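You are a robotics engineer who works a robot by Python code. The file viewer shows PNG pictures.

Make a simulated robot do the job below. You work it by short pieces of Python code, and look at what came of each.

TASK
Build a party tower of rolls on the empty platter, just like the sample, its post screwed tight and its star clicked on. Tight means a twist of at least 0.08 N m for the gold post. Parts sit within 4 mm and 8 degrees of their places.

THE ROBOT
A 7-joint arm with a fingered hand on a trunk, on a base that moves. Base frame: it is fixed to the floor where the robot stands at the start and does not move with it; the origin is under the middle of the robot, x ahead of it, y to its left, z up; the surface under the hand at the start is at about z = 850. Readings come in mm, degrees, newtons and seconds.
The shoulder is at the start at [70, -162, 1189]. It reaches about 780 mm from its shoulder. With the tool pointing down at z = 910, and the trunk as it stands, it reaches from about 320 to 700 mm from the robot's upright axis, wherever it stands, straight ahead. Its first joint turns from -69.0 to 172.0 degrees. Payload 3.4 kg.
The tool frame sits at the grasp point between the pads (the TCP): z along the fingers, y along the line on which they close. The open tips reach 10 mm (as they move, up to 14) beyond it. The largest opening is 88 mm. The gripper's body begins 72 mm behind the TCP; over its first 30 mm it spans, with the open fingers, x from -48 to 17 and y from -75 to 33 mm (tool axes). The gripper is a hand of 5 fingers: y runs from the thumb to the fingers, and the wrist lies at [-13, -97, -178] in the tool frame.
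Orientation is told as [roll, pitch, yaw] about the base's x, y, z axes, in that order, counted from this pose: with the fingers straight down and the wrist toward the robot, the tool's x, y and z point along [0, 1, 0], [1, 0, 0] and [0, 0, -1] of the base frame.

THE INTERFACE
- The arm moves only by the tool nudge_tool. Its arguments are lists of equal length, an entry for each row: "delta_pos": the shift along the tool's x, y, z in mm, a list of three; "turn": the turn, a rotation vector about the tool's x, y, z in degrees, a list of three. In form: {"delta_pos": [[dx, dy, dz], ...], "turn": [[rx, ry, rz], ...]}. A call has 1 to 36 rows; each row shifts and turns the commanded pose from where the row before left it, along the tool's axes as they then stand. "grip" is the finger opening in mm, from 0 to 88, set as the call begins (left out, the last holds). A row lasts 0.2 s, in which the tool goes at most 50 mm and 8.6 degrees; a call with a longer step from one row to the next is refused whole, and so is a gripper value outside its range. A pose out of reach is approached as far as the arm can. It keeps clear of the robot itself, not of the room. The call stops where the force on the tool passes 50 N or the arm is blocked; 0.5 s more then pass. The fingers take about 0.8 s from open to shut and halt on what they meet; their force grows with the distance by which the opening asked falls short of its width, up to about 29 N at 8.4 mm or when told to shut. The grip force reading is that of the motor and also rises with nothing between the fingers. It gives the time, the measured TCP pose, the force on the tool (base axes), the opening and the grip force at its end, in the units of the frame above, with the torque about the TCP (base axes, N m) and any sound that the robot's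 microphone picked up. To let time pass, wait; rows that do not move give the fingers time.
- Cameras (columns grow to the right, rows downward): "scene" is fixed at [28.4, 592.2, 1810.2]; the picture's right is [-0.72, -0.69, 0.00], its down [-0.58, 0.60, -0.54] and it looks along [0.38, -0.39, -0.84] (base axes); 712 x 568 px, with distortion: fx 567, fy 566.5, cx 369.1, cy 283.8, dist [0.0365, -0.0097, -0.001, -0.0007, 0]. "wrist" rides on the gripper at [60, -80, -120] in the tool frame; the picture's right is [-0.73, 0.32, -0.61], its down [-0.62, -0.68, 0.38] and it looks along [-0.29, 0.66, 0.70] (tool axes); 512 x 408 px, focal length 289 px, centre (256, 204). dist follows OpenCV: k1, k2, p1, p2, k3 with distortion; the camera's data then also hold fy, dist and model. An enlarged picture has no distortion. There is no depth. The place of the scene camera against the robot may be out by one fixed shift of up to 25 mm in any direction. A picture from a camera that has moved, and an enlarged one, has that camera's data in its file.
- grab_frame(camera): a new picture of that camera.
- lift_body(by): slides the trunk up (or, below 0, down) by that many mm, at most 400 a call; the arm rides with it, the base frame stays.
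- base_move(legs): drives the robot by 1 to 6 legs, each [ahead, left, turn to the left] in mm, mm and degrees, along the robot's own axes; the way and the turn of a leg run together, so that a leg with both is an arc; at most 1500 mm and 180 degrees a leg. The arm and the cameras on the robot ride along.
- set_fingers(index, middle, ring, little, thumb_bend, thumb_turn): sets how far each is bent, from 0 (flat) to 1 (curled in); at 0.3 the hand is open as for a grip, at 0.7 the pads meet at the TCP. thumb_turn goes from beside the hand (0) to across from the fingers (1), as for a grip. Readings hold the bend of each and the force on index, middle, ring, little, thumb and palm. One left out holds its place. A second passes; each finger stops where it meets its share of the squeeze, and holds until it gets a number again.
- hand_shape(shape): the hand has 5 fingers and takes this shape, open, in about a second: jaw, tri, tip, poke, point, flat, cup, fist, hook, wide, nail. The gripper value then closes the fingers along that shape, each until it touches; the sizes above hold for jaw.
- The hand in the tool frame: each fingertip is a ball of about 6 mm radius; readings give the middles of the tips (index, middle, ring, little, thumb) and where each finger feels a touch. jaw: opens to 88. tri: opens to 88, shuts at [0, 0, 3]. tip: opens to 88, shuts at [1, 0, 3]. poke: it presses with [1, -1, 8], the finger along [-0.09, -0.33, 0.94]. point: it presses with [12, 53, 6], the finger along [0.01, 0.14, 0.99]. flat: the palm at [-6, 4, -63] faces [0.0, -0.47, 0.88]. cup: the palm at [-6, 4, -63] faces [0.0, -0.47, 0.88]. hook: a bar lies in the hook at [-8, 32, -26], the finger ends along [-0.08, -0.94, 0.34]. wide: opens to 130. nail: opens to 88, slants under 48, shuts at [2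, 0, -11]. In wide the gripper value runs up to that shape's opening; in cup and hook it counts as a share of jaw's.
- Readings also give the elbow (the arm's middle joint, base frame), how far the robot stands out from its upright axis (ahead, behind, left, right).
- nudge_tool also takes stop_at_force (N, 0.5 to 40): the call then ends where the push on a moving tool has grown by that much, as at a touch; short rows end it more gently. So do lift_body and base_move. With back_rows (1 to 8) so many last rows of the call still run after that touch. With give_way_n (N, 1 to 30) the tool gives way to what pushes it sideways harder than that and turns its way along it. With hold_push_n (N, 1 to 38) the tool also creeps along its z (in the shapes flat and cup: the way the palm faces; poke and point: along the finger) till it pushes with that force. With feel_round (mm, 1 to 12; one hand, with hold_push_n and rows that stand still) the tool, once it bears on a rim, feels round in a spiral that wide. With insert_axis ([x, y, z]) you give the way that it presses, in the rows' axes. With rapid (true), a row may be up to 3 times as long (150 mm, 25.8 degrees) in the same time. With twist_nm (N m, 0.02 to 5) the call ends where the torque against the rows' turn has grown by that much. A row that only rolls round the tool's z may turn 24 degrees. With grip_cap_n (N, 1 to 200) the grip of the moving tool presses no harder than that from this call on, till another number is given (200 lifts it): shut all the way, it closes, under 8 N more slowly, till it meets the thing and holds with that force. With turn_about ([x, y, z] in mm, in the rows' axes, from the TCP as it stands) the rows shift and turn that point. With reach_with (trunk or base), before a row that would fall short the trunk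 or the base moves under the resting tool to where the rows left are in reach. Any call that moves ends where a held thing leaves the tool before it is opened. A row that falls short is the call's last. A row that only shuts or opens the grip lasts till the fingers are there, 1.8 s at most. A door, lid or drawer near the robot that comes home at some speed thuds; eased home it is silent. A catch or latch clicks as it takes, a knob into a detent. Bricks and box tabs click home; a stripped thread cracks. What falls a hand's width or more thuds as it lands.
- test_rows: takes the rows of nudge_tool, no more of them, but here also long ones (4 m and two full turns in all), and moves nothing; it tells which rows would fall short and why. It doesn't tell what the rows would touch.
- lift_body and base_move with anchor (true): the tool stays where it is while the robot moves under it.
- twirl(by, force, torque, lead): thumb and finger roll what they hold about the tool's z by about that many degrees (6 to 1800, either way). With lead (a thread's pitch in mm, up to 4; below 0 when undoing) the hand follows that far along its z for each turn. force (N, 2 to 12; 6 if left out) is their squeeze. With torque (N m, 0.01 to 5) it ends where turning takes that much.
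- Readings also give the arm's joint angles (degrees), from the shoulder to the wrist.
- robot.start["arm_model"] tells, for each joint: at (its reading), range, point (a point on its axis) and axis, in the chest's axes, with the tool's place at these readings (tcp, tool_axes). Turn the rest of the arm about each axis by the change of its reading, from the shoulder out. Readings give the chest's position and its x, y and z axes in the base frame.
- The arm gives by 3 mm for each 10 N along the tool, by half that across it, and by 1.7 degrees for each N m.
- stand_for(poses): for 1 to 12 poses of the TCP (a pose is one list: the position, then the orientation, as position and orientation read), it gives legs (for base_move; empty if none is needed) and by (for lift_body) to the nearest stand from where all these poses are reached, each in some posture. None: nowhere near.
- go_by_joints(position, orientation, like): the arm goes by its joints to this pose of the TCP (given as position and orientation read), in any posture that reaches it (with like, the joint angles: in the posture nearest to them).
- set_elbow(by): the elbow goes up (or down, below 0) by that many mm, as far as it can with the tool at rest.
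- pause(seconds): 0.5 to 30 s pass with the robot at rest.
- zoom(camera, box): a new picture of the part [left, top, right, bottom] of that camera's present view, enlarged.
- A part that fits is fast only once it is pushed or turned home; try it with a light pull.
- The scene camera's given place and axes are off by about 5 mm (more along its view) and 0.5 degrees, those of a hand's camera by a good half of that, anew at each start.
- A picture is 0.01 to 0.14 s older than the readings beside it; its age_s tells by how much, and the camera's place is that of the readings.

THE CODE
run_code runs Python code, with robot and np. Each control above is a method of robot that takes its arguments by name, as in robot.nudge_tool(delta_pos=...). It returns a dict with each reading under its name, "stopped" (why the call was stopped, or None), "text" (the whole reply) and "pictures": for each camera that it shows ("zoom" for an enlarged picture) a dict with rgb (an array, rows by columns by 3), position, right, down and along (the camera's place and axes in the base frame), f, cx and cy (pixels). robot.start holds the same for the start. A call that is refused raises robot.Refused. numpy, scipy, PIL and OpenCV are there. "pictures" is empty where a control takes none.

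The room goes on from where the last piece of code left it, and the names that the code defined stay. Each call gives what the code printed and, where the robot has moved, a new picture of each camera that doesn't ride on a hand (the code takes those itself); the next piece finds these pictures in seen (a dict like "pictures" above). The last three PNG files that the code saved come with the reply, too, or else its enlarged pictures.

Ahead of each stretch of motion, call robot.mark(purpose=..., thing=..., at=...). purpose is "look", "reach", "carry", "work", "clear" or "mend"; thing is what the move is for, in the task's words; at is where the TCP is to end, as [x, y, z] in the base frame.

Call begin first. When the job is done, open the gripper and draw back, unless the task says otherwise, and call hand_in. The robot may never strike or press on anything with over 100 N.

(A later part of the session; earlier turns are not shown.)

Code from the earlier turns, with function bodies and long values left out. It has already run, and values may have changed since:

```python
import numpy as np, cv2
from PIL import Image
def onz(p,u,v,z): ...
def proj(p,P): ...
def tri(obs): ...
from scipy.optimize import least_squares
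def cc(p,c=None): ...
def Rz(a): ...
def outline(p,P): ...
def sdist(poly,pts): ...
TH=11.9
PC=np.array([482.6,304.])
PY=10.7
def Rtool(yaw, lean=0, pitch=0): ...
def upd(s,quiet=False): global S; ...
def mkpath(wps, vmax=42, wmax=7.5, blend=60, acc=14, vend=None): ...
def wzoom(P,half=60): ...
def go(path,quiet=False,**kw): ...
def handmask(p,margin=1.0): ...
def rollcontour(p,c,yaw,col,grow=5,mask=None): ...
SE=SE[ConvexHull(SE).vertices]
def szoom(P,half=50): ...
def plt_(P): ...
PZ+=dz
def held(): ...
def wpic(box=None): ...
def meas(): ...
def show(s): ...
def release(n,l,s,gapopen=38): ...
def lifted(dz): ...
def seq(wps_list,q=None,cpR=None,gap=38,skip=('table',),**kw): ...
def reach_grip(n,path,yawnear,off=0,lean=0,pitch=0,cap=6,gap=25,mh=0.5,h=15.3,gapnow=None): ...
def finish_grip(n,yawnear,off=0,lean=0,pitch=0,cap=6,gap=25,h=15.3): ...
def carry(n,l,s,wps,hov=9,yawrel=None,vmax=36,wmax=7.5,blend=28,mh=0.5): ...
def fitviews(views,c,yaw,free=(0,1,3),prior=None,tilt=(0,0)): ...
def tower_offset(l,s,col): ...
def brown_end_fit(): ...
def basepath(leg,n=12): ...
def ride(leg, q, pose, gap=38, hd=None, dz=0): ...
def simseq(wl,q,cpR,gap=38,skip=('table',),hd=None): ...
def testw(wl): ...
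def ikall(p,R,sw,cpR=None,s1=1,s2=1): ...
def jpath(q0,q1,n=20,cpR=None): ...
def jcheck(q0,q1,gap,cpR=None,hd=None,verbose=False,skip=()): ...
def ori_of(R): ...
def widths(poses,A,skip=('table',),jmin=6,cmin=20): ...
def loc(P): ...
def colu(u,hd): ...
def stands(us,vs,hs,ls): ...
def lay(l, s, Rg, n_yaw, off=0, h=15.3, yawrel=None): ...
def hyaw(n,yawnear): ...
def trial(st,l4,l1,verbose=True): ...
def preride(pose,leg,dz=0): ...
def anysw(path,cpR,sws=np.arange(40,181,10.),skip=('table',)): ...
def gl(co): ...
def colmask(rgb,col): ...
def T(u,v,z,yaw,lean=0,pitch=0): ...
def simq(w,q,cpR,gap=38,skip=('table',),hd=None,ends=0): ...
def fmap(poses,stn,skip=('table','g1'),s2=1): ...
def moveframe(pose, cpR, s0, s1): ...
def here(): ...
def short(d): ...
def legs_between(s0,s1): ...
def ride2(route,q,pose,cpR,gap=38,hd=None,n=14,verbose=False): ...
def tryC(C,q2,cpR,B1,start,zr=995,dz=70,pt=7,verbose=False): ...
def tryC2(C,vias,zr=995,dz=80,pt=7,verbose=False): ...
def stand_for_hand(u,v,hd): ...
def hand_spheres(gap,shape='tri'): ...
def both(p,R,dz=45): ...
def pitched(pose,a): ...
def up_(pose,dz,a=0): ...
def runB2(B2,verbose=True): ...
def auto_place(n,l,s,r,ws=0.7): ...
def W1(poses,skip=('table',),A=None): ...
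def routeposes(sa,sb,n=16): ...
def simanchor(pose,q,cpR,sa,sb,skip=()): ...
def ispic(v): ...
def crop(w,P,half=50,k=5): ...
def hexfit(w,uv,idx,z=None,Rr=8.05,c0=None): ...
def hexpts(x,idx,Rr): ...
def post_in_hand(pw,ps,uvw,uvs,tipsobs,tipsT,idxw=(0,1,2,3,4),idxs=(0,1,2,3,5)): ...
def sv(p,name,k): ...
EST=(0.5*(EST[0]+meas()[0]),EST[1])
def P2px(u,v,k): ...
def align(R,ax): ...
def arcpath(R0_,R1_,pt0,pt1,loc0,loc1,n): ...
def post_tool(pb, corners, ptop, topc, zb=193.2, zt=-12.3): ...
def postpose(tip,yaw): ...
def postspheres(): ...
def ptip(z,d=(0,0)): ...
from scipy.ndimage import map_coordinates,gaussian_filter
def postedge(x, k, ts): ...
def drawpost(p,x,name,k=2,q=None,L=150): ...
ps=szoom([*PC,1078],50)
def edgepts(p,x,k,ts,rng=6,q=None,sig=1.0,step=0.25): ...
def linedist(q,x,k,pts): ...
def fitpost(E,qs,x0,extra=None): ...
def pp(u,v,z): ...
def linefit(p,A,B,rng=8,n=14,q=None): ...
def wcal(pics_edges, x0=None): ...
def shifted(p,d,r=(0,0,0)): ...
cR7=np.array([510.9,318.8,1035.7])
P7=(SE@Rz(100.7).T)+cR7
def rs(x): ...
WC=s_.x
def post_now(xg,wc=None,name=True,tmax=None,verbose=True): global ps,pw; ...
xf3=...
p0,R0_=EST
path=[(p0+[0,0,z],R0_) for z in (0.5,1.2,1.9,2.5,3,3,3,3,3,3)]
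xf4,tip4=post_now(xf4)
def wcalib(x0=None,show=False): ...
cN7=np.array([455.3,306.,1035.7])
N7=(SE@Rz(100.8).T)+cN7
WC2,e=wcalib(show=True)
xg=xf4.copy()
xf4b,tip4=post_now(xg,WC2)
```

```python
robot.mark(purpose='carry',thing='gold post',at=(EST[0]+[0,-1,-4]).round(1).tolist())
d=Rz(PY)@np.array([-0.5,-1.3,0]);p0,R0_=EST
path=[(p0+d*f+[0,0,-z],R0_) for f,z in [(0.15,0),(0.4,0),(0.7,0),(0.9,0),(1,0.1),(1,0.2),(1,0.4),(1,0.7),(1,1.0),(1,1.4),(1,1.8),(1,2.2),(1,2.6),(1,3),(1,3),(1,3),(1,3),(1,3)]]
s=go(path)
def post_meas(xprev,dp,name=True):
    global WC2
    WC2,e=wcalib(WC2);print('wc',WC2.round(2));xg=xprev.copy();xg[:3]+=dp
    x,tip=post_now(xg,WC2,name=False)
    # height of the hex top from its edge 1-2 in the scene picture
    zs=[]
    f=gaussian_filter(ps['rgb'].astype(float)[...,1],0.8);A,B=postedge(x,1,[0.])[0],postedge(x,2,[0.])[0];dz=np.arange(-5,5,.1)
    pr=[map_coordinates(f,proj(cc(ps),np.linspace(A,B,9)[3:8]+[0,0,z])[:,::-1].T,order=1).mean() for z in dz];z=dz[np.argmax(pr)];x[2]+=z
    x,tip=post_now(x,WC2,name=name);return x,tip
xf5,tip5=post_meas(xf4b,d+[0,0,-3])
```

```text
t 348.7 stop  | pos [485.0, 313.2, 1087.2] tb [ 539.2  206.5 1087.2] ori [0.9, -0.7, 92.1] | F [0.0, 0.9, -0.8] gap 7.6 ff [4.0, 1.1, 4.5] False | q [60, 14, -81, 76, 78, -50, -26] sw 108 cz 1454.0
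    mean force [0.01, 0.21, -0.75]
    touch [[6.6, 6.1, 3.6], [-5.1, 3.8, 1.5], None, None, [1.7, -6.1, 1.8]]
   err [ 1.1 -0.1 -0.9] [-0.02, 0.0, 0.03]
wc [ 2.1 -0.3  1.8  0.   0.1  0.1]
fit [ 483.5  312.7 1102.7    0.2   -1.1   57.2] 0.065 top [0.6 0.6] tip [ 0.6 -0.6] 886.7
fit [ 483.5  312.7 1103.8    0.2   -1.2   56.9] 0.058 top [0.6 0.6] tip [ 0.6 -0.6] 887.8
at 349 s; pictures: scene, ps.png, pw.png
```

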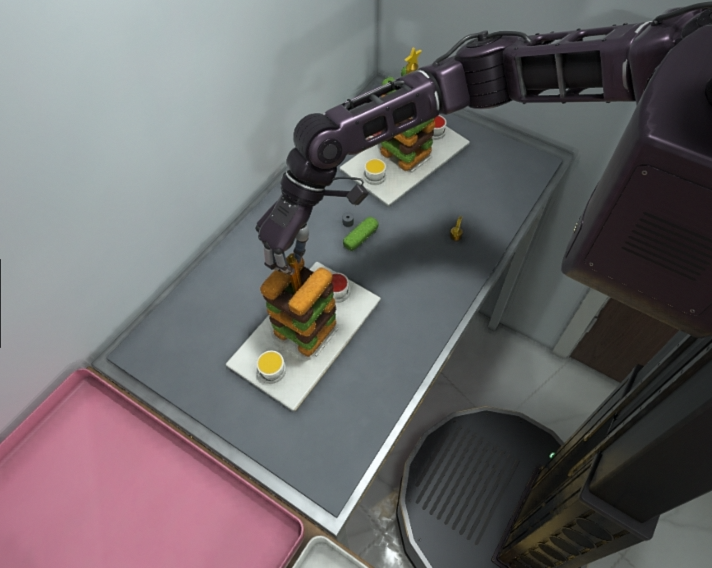

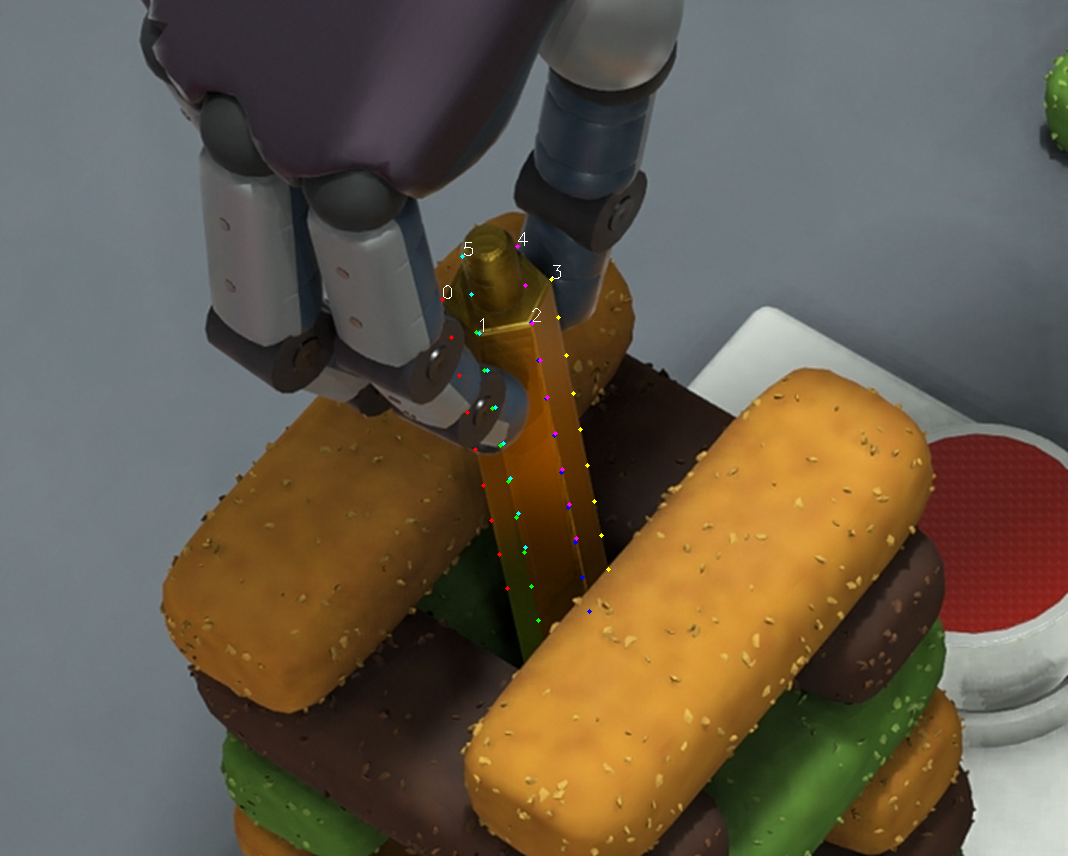

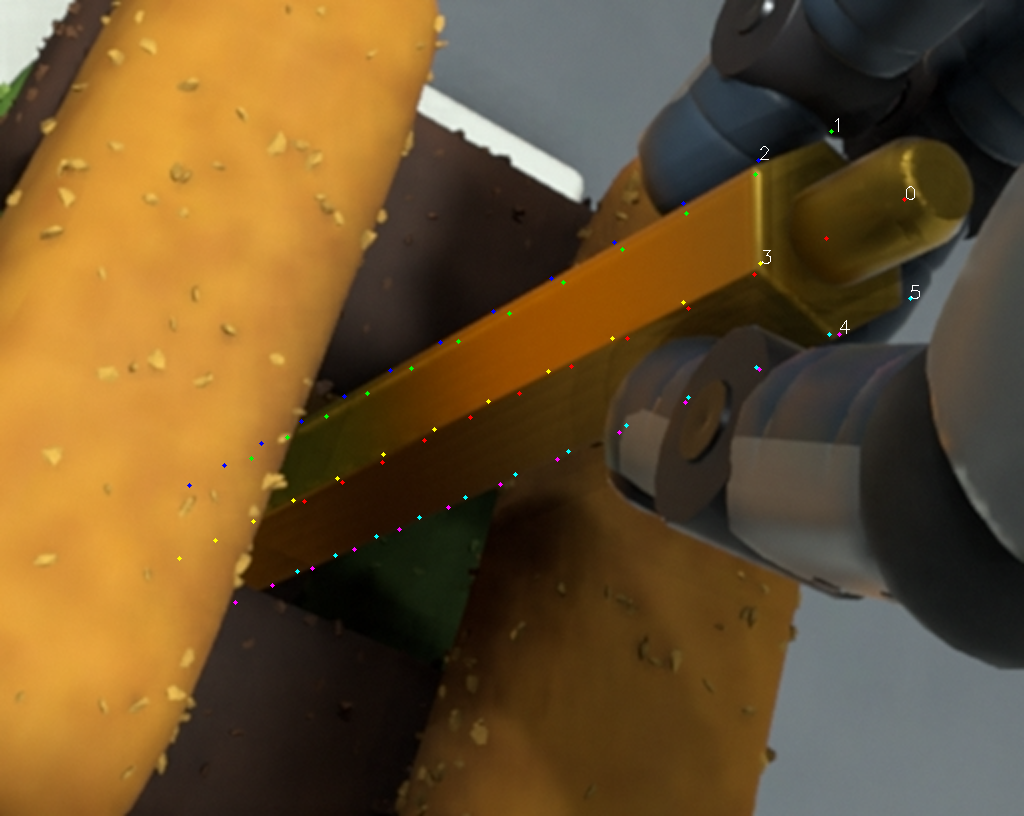

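```python
p0,R0_=EST;d=Rz(PY)@np.array([-0.3,0.1,0])
path=[(p0+d*min(1,z)+[0,0,-z],R0_) for z in np.arange(0.5,6.1,0.5)]
s=go(path,stop_at_force=2.0);print(EST[0]-p0)
xf6,tip6=post_meas(xf5,EST[0]-p0)
print(S['text'][:500])
```

```text
t 351.4 stop stopped in row 11: the force on the tool changed by as much  | pos [483.7, 312.1, 1083.2] tb [ 537.7  205.7 1083.2] ori [0.9, -0.7, 92.1] | F [1.2, -0.1, -1.9] gap 7.7 ff [3.3, 1.0, 5.0] False | q [60, 14, -81, 76, 77, -50, -26] sw 108 cz 1454.0
    touch [[5.9, 5.7, 4.3], [-4.8, 4.4, 2.3], None, None, [1.8, -7.4, 2.5]]
   err [-0.4 -0.4  0.5] [-0.02, -0.03, 0.0]
[-0.8 -0.4 -5.5]
wc [ 2.  -0.2  2.6  0.1  0.2  0.1]
fit [ 482.7  312.1 1098.3    0.9    0.2   57.1] 0.062 top [-0.4  0.1] tip [0.6 0.1] 882.3
fit [ 482.7  312.1 1098.8    0.9    0.2   57.2] 0.061 top [-0.4  0.1] tip [0.6 0.1] 882.8
clock: 351.4
position: [483.7, 312.1, 1083.2]
orientation: [0.9, -0.7, 92.1]
contact_force: [1.2, -0.1, -1.9]
torque: [0.01, 0.01, 0.02]
finger_gap: 7.7
gripper_force: 6.2
shape: tri
bend: [0.66, 0.7, 1.0, 1.0, 0.66, 1.0]
finger forces: [3.3, 1.0, 0.0, 0.0, 5.0, 0.0]
fingertips: [[8.1, 9.3, 4.2], [-8.7, 7.8, 1.7], [-20.9, -2.3, -54.6], [-31.2, -4.0, -59.3], [-0.3, -12.5, 2.1]]
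touch: [[5.9, 5.7, 4.3], [-4.8, 4.4, 2.3], -, -, [1.8, -7.4, 2.5]]
joint angles: [59.5, 13.9, -80.9, 76.0, 77.3, -49.5,
at 351 s; pictures: scene, ps.png, pw.png
```

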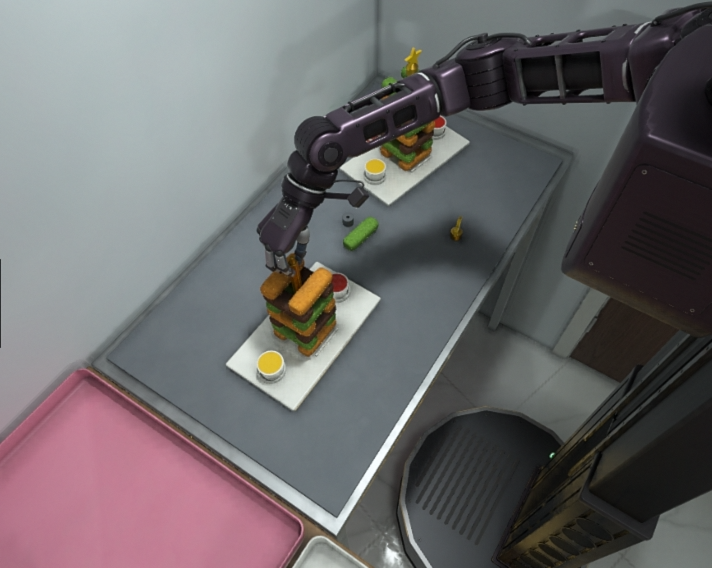

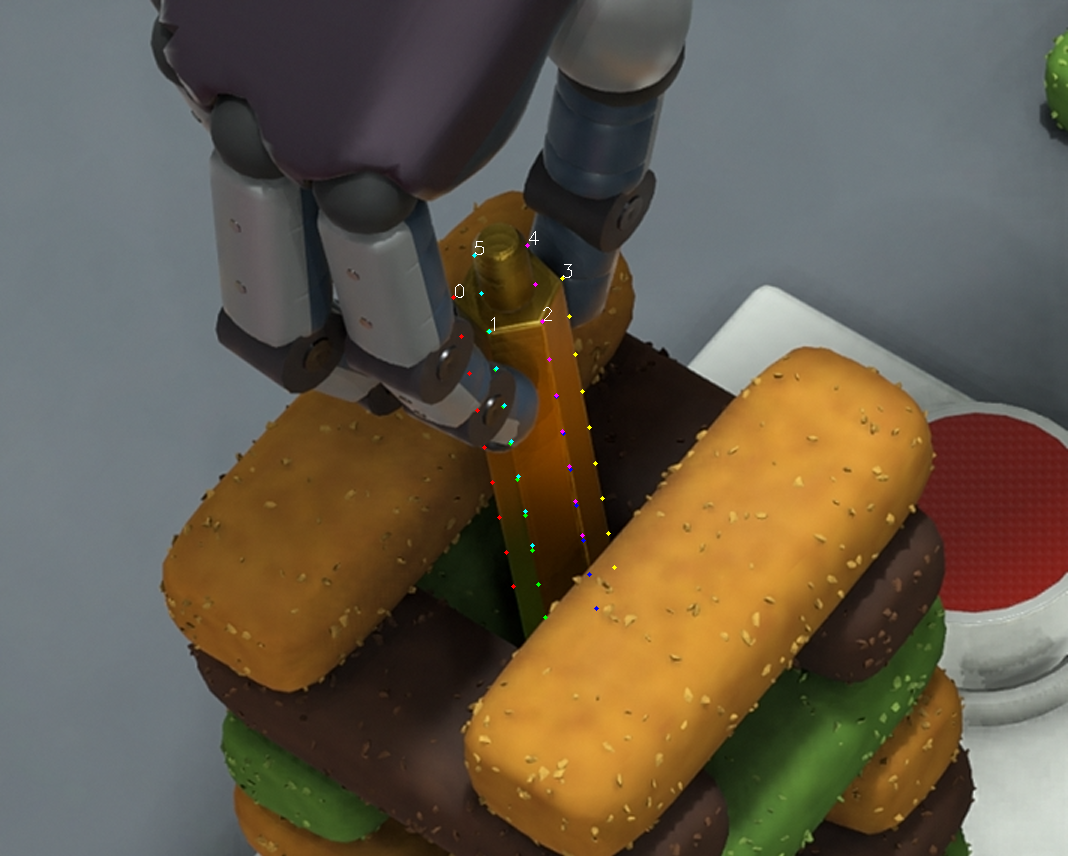

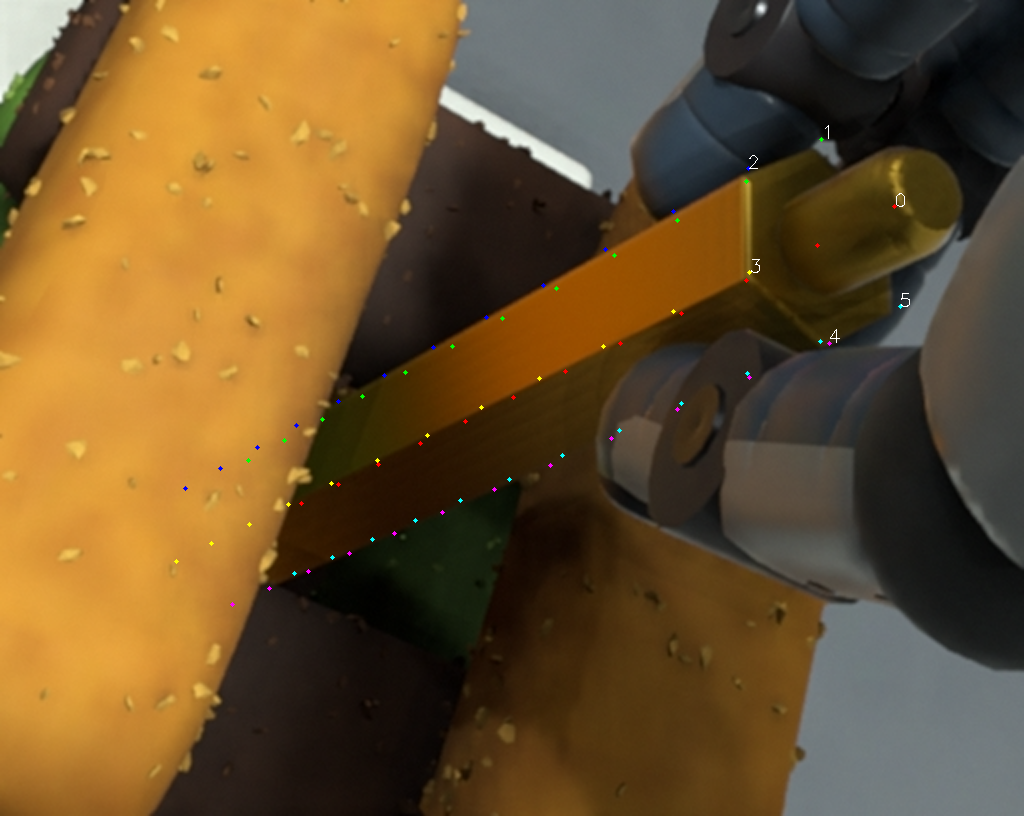

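```python
print(S['text'][500:])
upd(robot.pause(seconds=1.0));print(S['text'][:400])
topT=(xf6[:3]-(EST[0]+WC2[:3]))@EST[1];print('top in tool',topT)
```

```text
-26.1]
elbow: [400.0, -24.8, 1301.8]
joints allow a turn about the tool's z of: [70.0, -50.0]
trunk travel left (down, up): [-940.0, 0.0]
robot x, y, heading: [30.2, 119.1, 11.2]
stands out: [541.0, 261.0, 261.0, 278.0]
chest position: [31.9, 113.8, 1454.0]
chest axes: [[0.9809, 0.1947, -0.0013], [-0.1947, 0.9809, 0.0012], [0.0015, -0.0009, 1.0]]
stopped in row 11: the force on the tool changed by as much as was asked; the commanded pose now lies on the row's line, as far along as the tool got
t 352.4 stop  | pos [483.7, 312.1, 1083.2] tb [ 537.7  205.7 1083.2] ori [0.9, -0.7, 92.1] | F [0.5, -1.7, -2.3] gap 7.7 ff [3.1, 0.9, 5.0] False | q [60, 14, -81, 76, 77, -50, -26] sw 108 cz 1454.0
    mean force [0.94, -1.18, -1.93]
    touch [[6.0, 5.3, 3.3], [-5.4, 4.2, 2.0], None, None, [1.3, -7.1, 2.7]]
clock: 352.4
position: [483.7, 312.1, 1083.2]
orientation: [0.9, -0.7, 92.1]
contact_force: [0.5, -1.7, -2.3]
mean force: [0.94, -1.18, -1.93]
torque: [0.01, 0.01, 0.01]
finger_gap: 7.7
gripper_force: 6.2
shape: tri
bend: [0.66, 0.7, 1.0, 1.0, 0.66, 1.0]
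finger forces: [3.1, 0.9, 0.1, 0.1, 5.0, 0.0]
fingertips: [[8.1, 9.3, 4.2], [-8.7, 7.8, 1.7], [-20.9, -2.3, -54.6], [-31.2, -4.0, -59.3], [-0.3, 
top in tool [  3.4   0.6 -13.1]
at 352 s; pictures: scene
```

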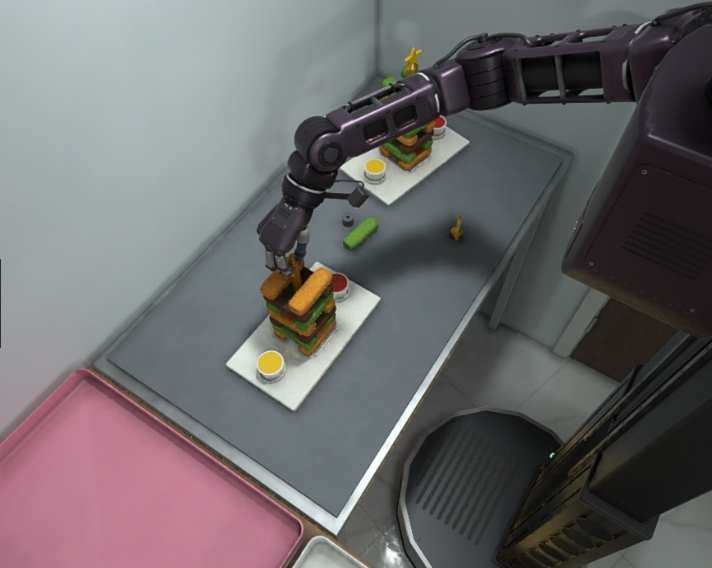

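```python
p0,R0_=EST;Rt=Rtool(TH+75);pt=np.array([*PC,1131.])-Rt@np.array([1,0,0.])
robot.mark(purpose='reach',thing='gold post',at=(pt-[0,0,36]).round(1).tolist())
path=[(p0,R0_)]*2+mkpath([(p0,R0_),(p0+[0,0,25],R0_),(pt,Rt)],vmax=16,acc=7,blend=12)
s=go(path,grip=30,grip_cap_n=200)
ps=szoom([*PC,1078],50);sv(ps,'ps.png',1.5)
pw=wzoom([*PC,1070],75);sv(pw,'pw.png',2)
```

```text
t 354.9 stop  | pos [485.0, 313.0, 1132.5] tb [ 539.1  206.3 1132.5] ori [0.3, 0.0, 86.8] | F [-1.0, -0.3, -0.3] gap 28.7 ff [0.0, 0.1, 0.1] False | q [64, 16, -80, 85, 71, -54, -11] sw 108 cz 1454.0
   err [0.2 0.2 1.6] [-0.0, 0.29, -0.1]
at 355 s; pictures: scene, ps.png, pw.png
```

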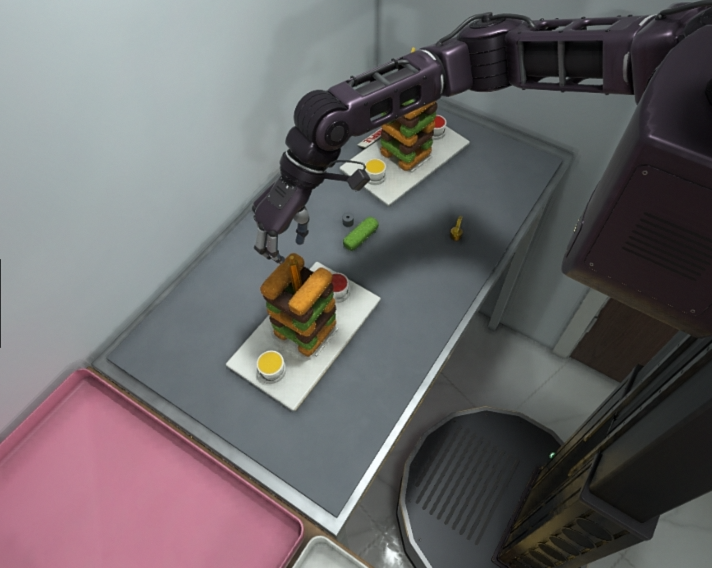

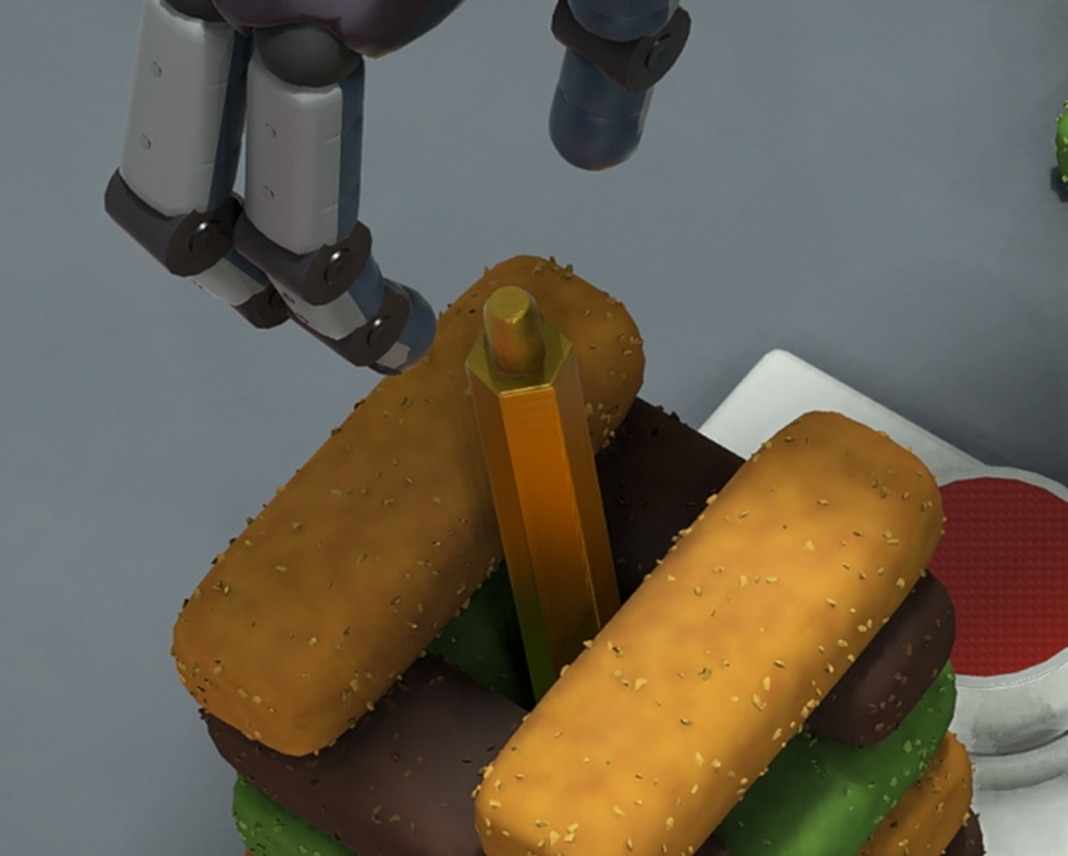

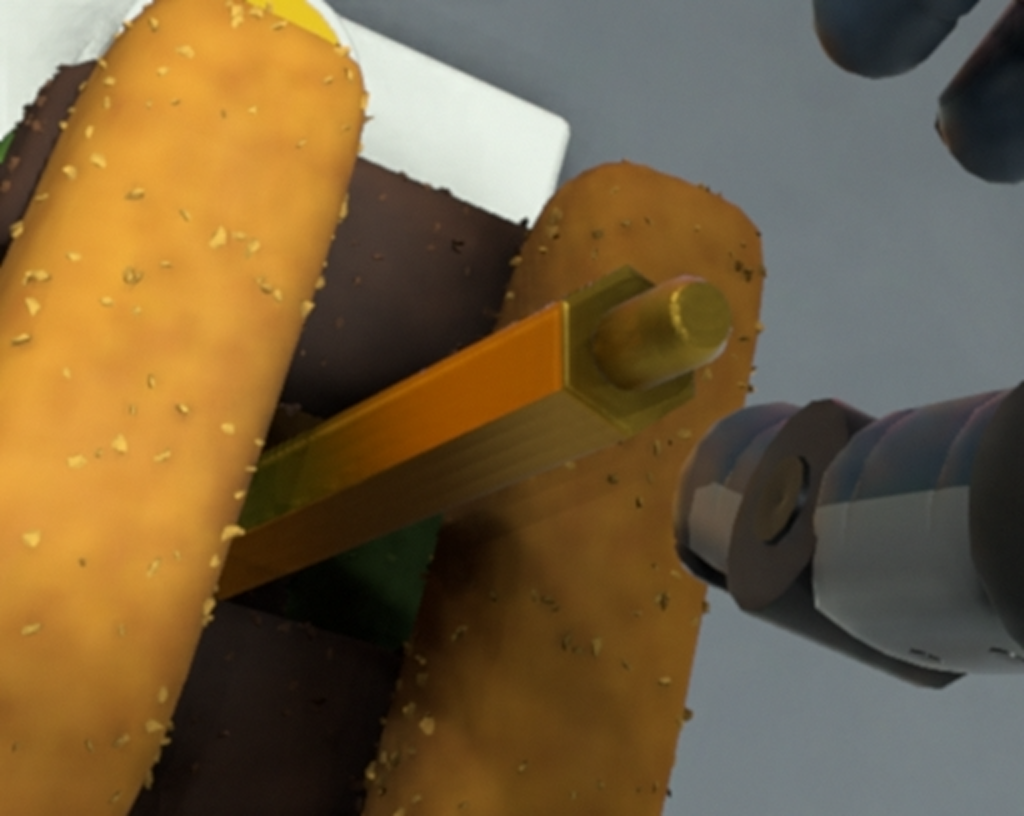

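```python
def hextop(z0=1098,p=None):
    # height and spin of the standing post from the scene picture
    p=szoom([*PC,1078],40) if p is None else p
    return p
uv=np.array([P2px(*c,1.5) for c in [(466,364),(500,393),(553,385),(573,346)]])
print(hexfit(cc(ps),uv,[0,1,2,3],z=1098.6,c0=np.array([*PC,1098])))
upd(robot.hand_shape(shape='tip'));print(S['fingertips'])
Rt=Rtool(TH+75);pt=np.array([*PC,1095.])-Rt@np.array([1,0,0.])
path=mkpath([EST,(pt,Rt)],vmax=10,acc=4)
s=go(path,grip=26,stop_at_force=4);print(S['fingertips'])
ps=szoom([*PC,1088],40);sv(ps,'ps.png',1.5)
pw=wzoom(EST[0]+EST[1]@np.array([0,0,-5.]),60);sv(pw,'pw.png',2)
```

```text
(array([ 482.4,  312. , 1098.6,   56.5]), np.float64(1.849785778918772))
t 355.8 stop  | pos [484.9, 313.1, 1132.2] tb [ 539.   206.4 1132.2] ori [0.3, 0.0, 86.9] | F [0.0, 0.1, 0.0] gap 82.7 ff [0.0, 0.0, 0.1] False | q [64, 16, -80, 85, 72, -54, -11] sw 108 cz 1454.0
[[0.0, 49.1, 2.3], [-7.2, -3.9, -36.1], [-20.6, -6.2, -46.6], [-29.7, -7.2, -52.1], [-1.1, -49.6, 1.6]]
t 357.8 stop  | pos [484.6, 312.8, 1095.8] tb [ 538.7  206.2 1095.8] ori [0.3, 0.0, 86.9] | F [-0.4, 0.3, -0.8] gap 24.7 ff [0.0, 0.0, 0.0] False | q [60, 15, -81, 81, 70, -50, -15] sw 109 cz 1454.0
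   err [-0.   0.8  0.9] [-0.01, 0.31, -0.08]
[[0.2, 19.1, 3.2], [-6.9, -2.1, -39.4], [-20.6, -6.2, -46.6], [-29.7, -7.2, -52.1], [0.5, -19.1, 2.8]]
at 358 s; pictures: scene, ps.png, pw.png
```

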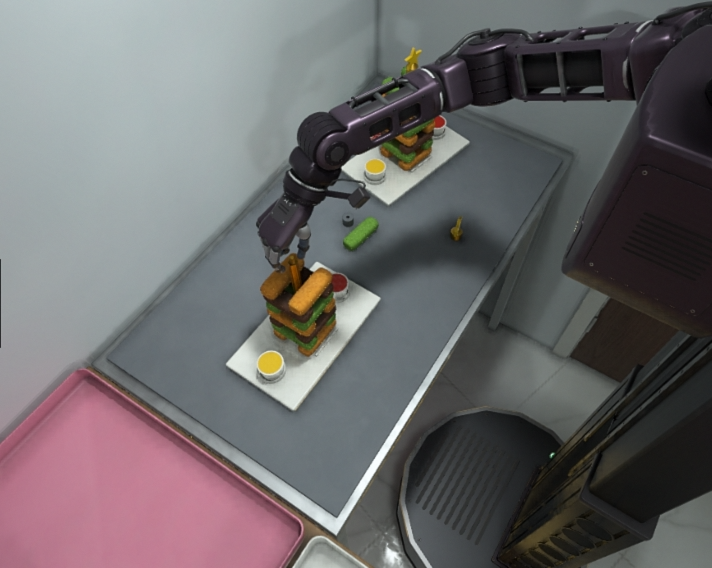

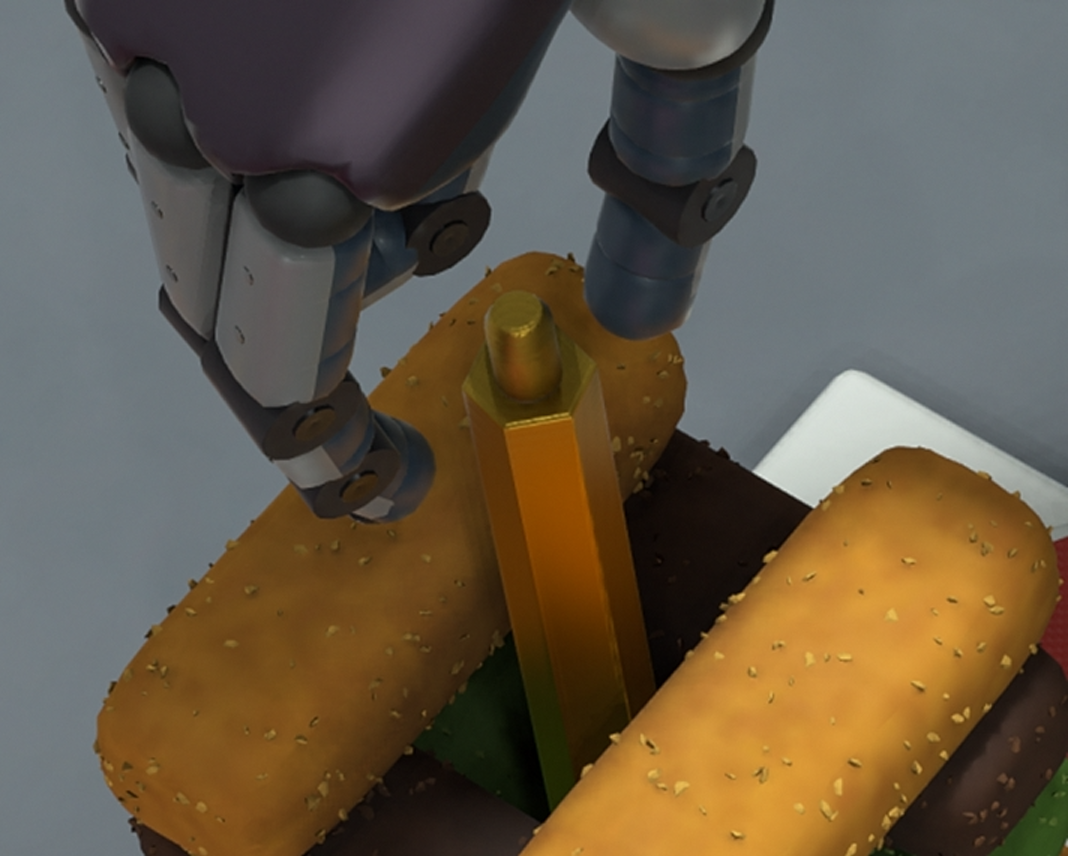

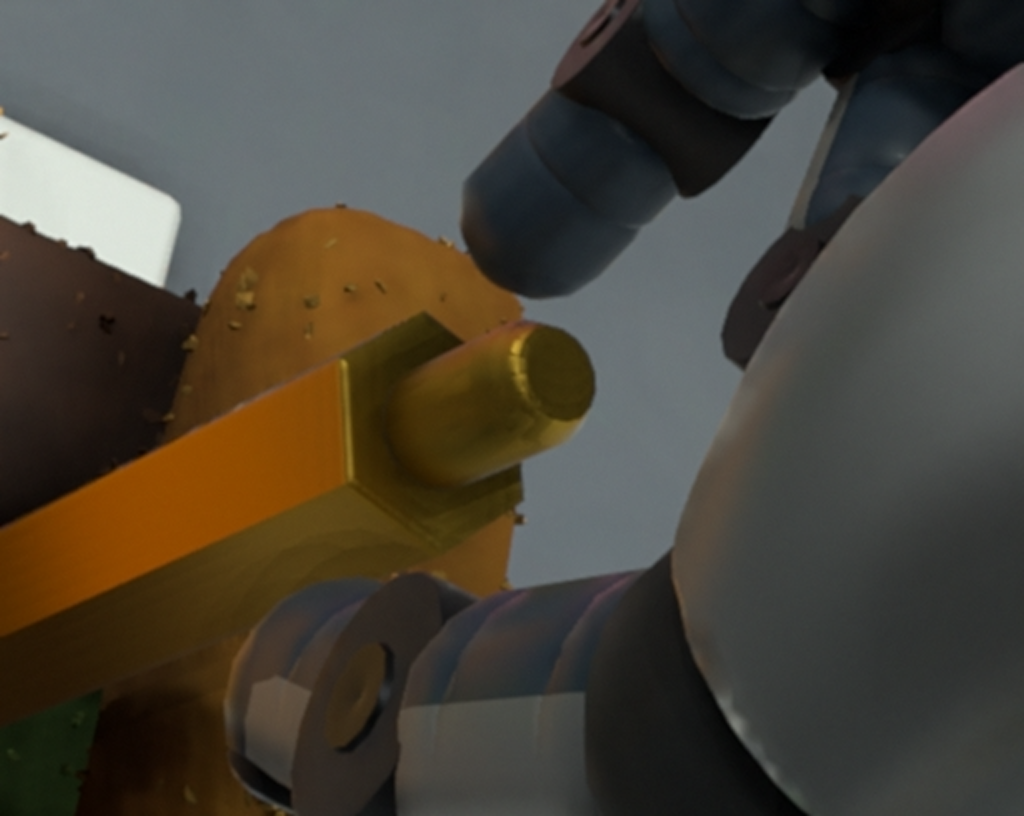

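```python
uvw=np.array([P2px(*c,2) for c in [(425,311),(343,358),(350,482),(440,553),(522,500)]])
xw,e=hexfit(cc(pw),uvw,[0,1,2,3,4],c0=np.array([*PC,1098]));print(xw,e,'tool',(xw[:3]-EST[0])@EST[1])
for z in (1096,1098): 
    xw,e=hexfit(cc(pw),uvw,[0,1,2,3,4],z=z,c0=np.array([*PC,1098]));print(xw,e,'tool',(xw[:3]-EST[0])@EST[1])
for z in (1092,1094,1096):
    a,b=[onz(cc(ps),*P2px(*c,1.5),z) for c in [(384,471),(640,288)]];print(z,(a+b)/2,np.linalg.norm(a-b))
uv=np.array([P2px(*c,1.5) for c in [(462,392),(505,428),(572,418),(597,368)]])
print(hexfit(cc(ps),uv,[0,1,2,3],z=1098.,c0=np.array([*PC,1098])),EST[0])
```

```text
[ 484.3  313.8 1090.4  116.5] 0.9994614912420161 tool [-0.1  1.6  4.9]
[ 481.5  310.4 1096.   476.5] 2.8224185267845314 tool [ 2.5 -1.9 -0.7]
[ 480.5  309.2 1098.   116.5] 3.78615978071997 tool [ 3.4 -3.2 -2.7]
1092 [ 487.4  311.3 1092. ] 38.92128954327343
1094 [ 486.2  312.  1094. ] 38.81606318092322
1096 [ 484.9  312.8 1096. ] 38.7108368185729
(array([ 482.4,  312.1, 1098. ,  416.9]), np.float64(2.236916377600494)) [ 484.1  312.2 1095.3]
at 358 s; pictures: none, as the robot has not moved
```

```python
tipsT=np.array([S['fingertips'][0],S['fingertips'][4]]);tips=EST[0]+tipsT@EST[1].T
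for p,k,nm in ((pw,2,'pw.png'),(ps,1.5,'ps.png')):
    q=cc(p);im=cv2.resize(p['rgb'],None,fx=k,fy=k,interpolation=cv2.INTER_CUBIC).copy()
    for t in tips:
        u,v=proj(q,t)[0]*k+(k-1)/2;r=6*q['f']*k/((t-q['position'])@q['along']);print(nm,u,v,r)
        cv2.circle(im,(int(u),int(v)),int(r),(0,255,255),1);cv2.circle(im,(int(u),int(v)),2,(0,255,255),-1)
    Image.fromarray(im).save(nm)
```

```text
pw.png 530.5851556554246 220.19905374830495 85.99419969142932
pw.png 324.8960211594732 694.6085281622193 100.93731057882654
ps.png 398.9700523801736 489.99764941502696 50.92783697532464
ps.png 653.3689442540569 310.8024486497309 50.17117441170843
at 358 s; pictures: pw.png, ps.png
```

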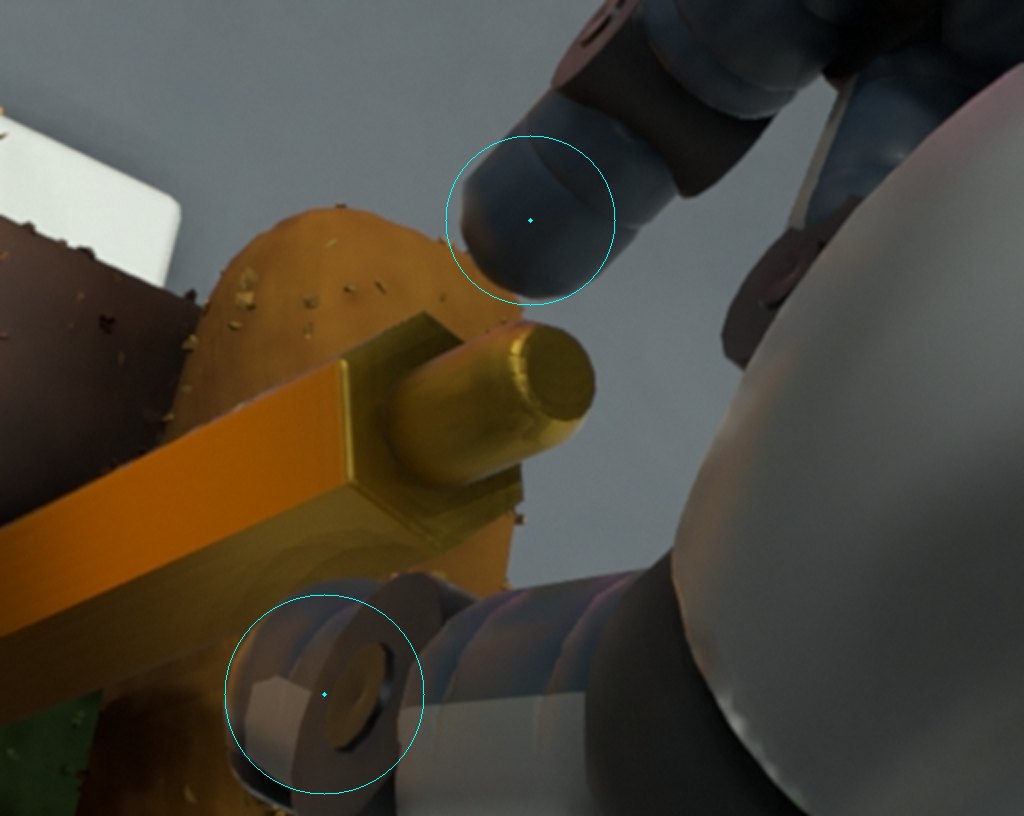

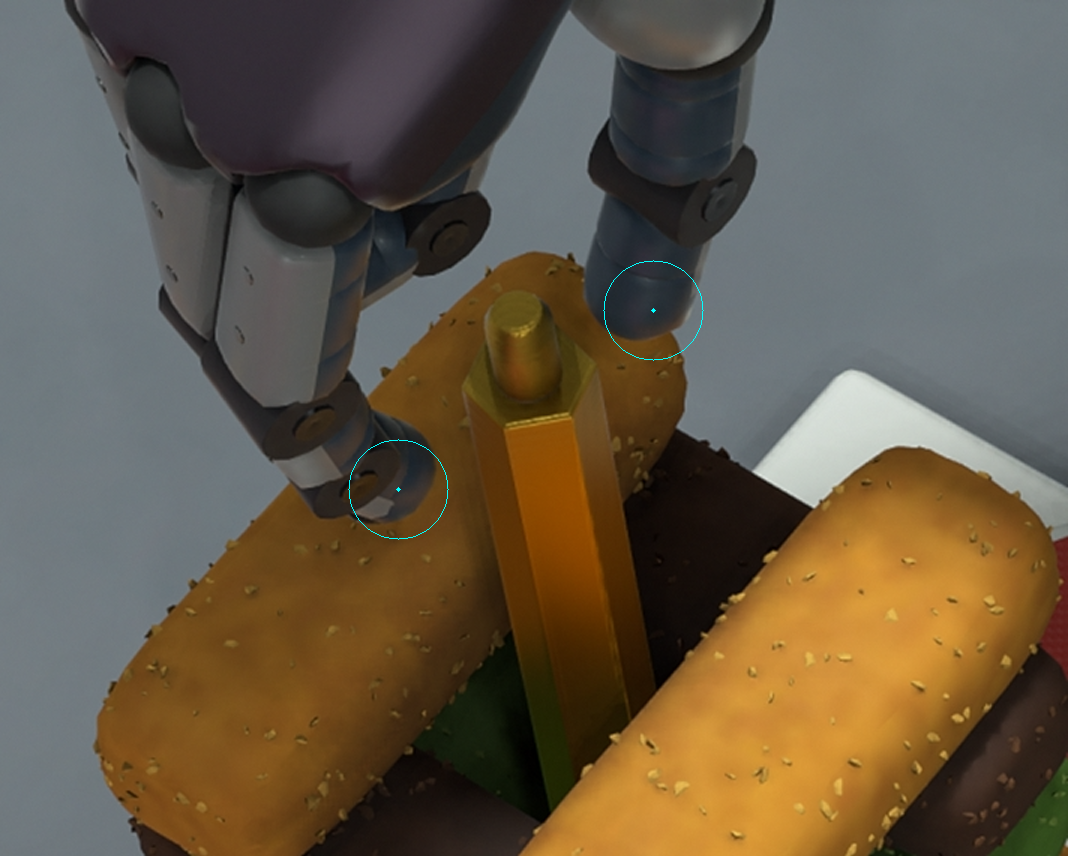

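```python
X,r=tri([(cc(pw),*P2px(432-5,429+4,2)),(cc(ps),*P2px(529.5+14,380+21,1.5))]);print(X,r,'tool',(X-EST[0])@EST[1])
print('scene top centre px',proj(cc(ps),[482.4,312.1,1098.])*1.5+.25)
```

```text
[ 482.   311.4 1093.4] [0.39, 0.39] tool [ 2.  -1.   1.9]
scene top centre px [[529.8 377.9]]
at 358 s; pictures: none, as the robot has not moved
```

```python
p0,R0_=EST;d=R0_@np.array([1.1,-0.9,6.5])
s=go([(p0+d*f,R0_) for f in (0.35,0.75,1)],quiet=True)
robot.mark(purpose='work',thing='gold post',at=(EST[0]-[0,0,5]).round(1).tolist())
pz0=szoom([*PC,1088],40)
s=upd(robot.twirl(by=720,lead=1.0,torque=0.12));print(s['text']);EST=meas()
ps=szoom([*PC,1088],40);sv(ps,'ps.png',1.5)
pw=wzoom(EST[0]+EST[1]@np.array([0,0,-5.]),60);sv(pw,'pw.png',2)
```

```text
t 399.1 stop  | pos [483.1, 312.0, 1087.6] tb [ 537.1  205.7 1087.6] ori [0.3, 0.0, 86.9] | F [-0.1, 1.1, -0.1] gap 14.4 ff [0.1, 0.1, 0.1] False | q [59, 15, -81, 80, 70, -49, -16] sw 109 cz 1454.0
    mean force [-0.1, -0.15, 0.08]
    fingers rolled 723.0
    strokes 19
clock: 399.1
position: [483.1, 312.0, 1087.6]
orientation: [0.3, 0.0, 86.9]
contact_force: [-0.1, 1.1, -0.1]
mean force: [-0.1, -0.15, 0.08]
torque: [-0.02, -0.01, 0.03]
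finger_gap: 14.4
gripper_force: 0.0
shape: tip
bend: [0.6, 0.93, 0.95, 0.96, 0.65, 1.0]
finger forces: [0.1, 0.1, 0.1, 0.0, 0.1, 0.1]
fingertips: [[3.9, 15.5, 3.9], [-6.9, -2.1, -39.4], [-22.4, -5.5, -46.1], [-30.3, -6.1, -53.0], [-4.0, -15.7, 2.7]]
joint angles: [59.2, 14.8, -81.0, 79.8, 70.1, -49.4, -15.5]
elbow: [397.1, -26.6, 1302.7]
trunk travel left (down, up): [-940.0, 0.0]
robot x, y, heading: [30.2, 119.1, 11.2]
stands out: [540.0, 261.0, 261.0, 281.0]
chest position: [31.3, 114.1, 1454.0]
chest axes: [[0.9809, 0.1947, -0.001], [-0.1947, 0.9809, 0.0009], [0.0011, -0.0007, 1.0]]
fingers rolled: 723.0
strokes: 19
at 399 s; pictures: scene, ps.png, pw.png
```

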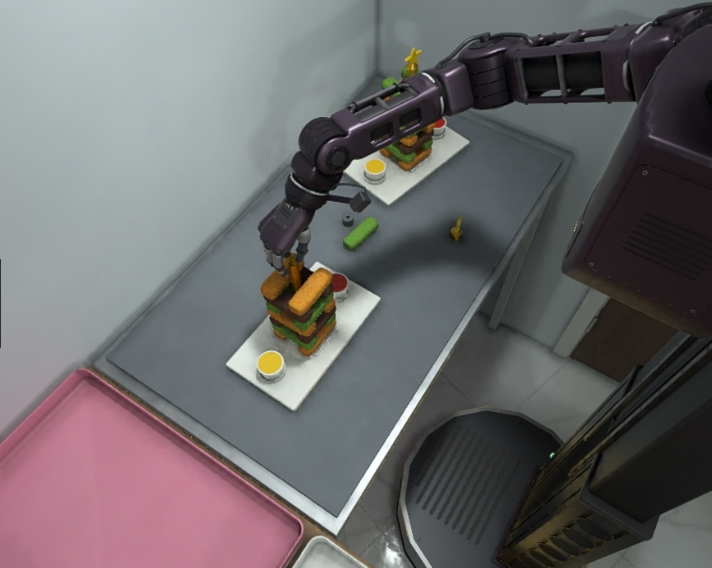

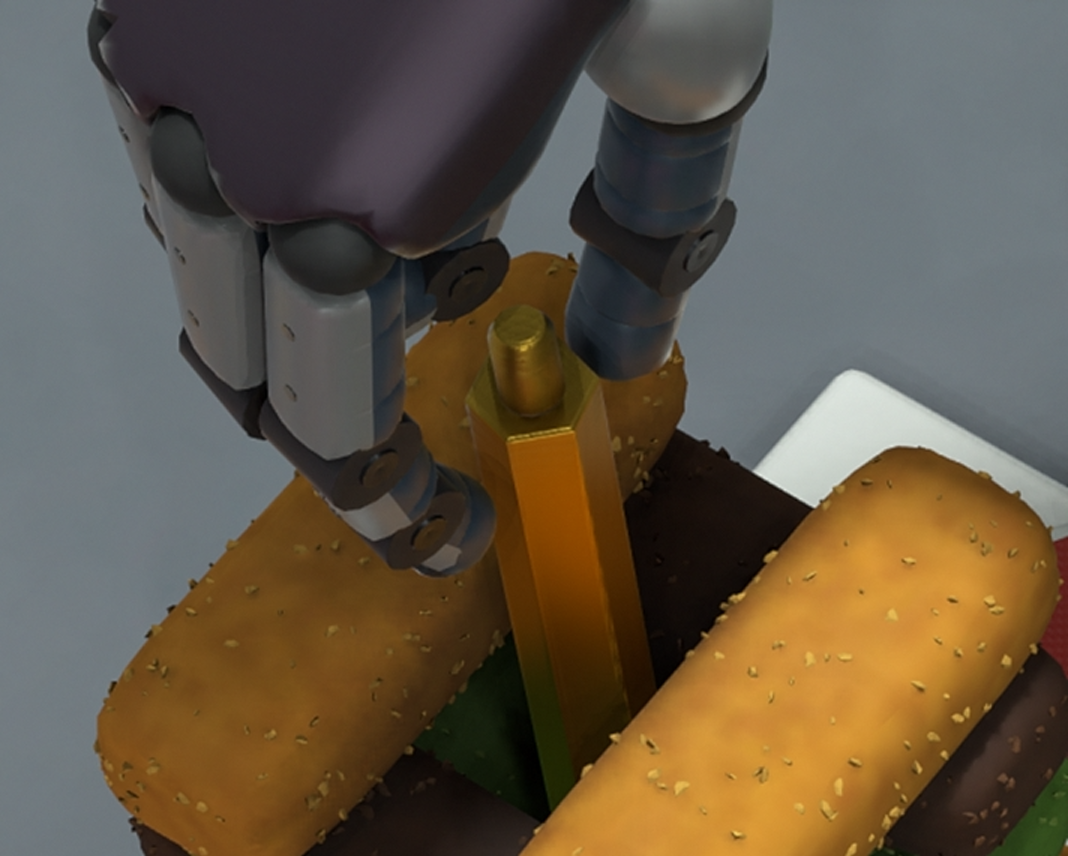

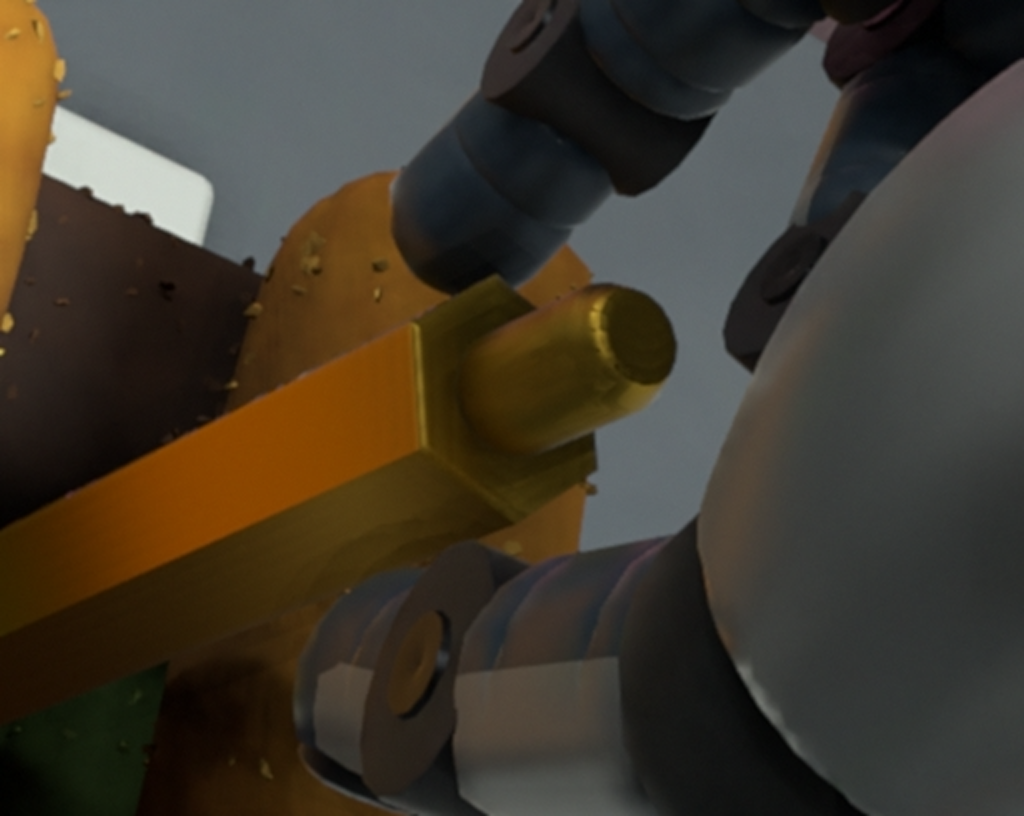

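```python
s=upd(robot.twirl(by=1080,lead=1.4,torque=0.12));print(s['text']);EST=meas()
ps=szoom([*PC,1088],40);sv(ps,'ps.png',1.5)
pw=wzoom(EST[0]+EST[1]@np.array([0,0,-5.]),60);sv(pw,'pw.png',2)
```

```text
t 462.4 stop  | pos [483.7, 306.5, 1085.4] tb [ 536.5  200.2 1085.4] ori [-0.1, -0.1, 35.7] | F [-0.3, -0.1, -0.9] gap 19.4 ff [0.0, 0.0, 0.0] False | q [45, 10, -70, 93, 18, -74, 48] sw 128 cz 1454.0
    mean force [1.38, -1.07, -0.33]
    fingers rolled 627.0
    strokes 14
clock: 462.4
position: [483.7, 306.5, 1085.4]
orientation: [-0.1, -0.1, 35.7]
contact_force: [-0.3, -0.1, -0.9]
mean force: [1.38, -1.07, -0.33]
torque: [0.01, -0.03, 0.0]
finger_gap: 19.4
gripper_force: 0.1
shape: tip
bend: [0.61, 0.93, 0.95, 0.96, 0.6, 1.0]
finger forces: [0.0, 0.0, 0.0, 0.0, 0.0, 0.0]
fingertips: [[-0.2, 14.9, 4.0], [-7.2, -3.6, -39.4], [-20.5, -6.2, -46.7], [-30.9, -6.8, -51.5], [0.9, -15.6, 1.9]]
joint angles: [44.6, 10.4, -69.9, 93.4, 18.2, -73.8, 48.2]
elbow: [354.7, -16.7, 1238.5]
trunk travel left (down, up): [-940.0, 0.0]
robot x, y, heading: [30.1, 119.1, 11.2]
stands out: [524.0, 261.0, 261.0, 261.0]
chest position: [31.0, 114.2, 1454.0]
chest axes: [[0.9809, 0.1947, -0.0008], [-0.1947, 0.9809, 0.0008], [0.0009, -0.0006, 1.0]]
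fingers rolled: 627.0
strokes: 14
at 462 s; pictures: scene, ps.png, pw.png
```

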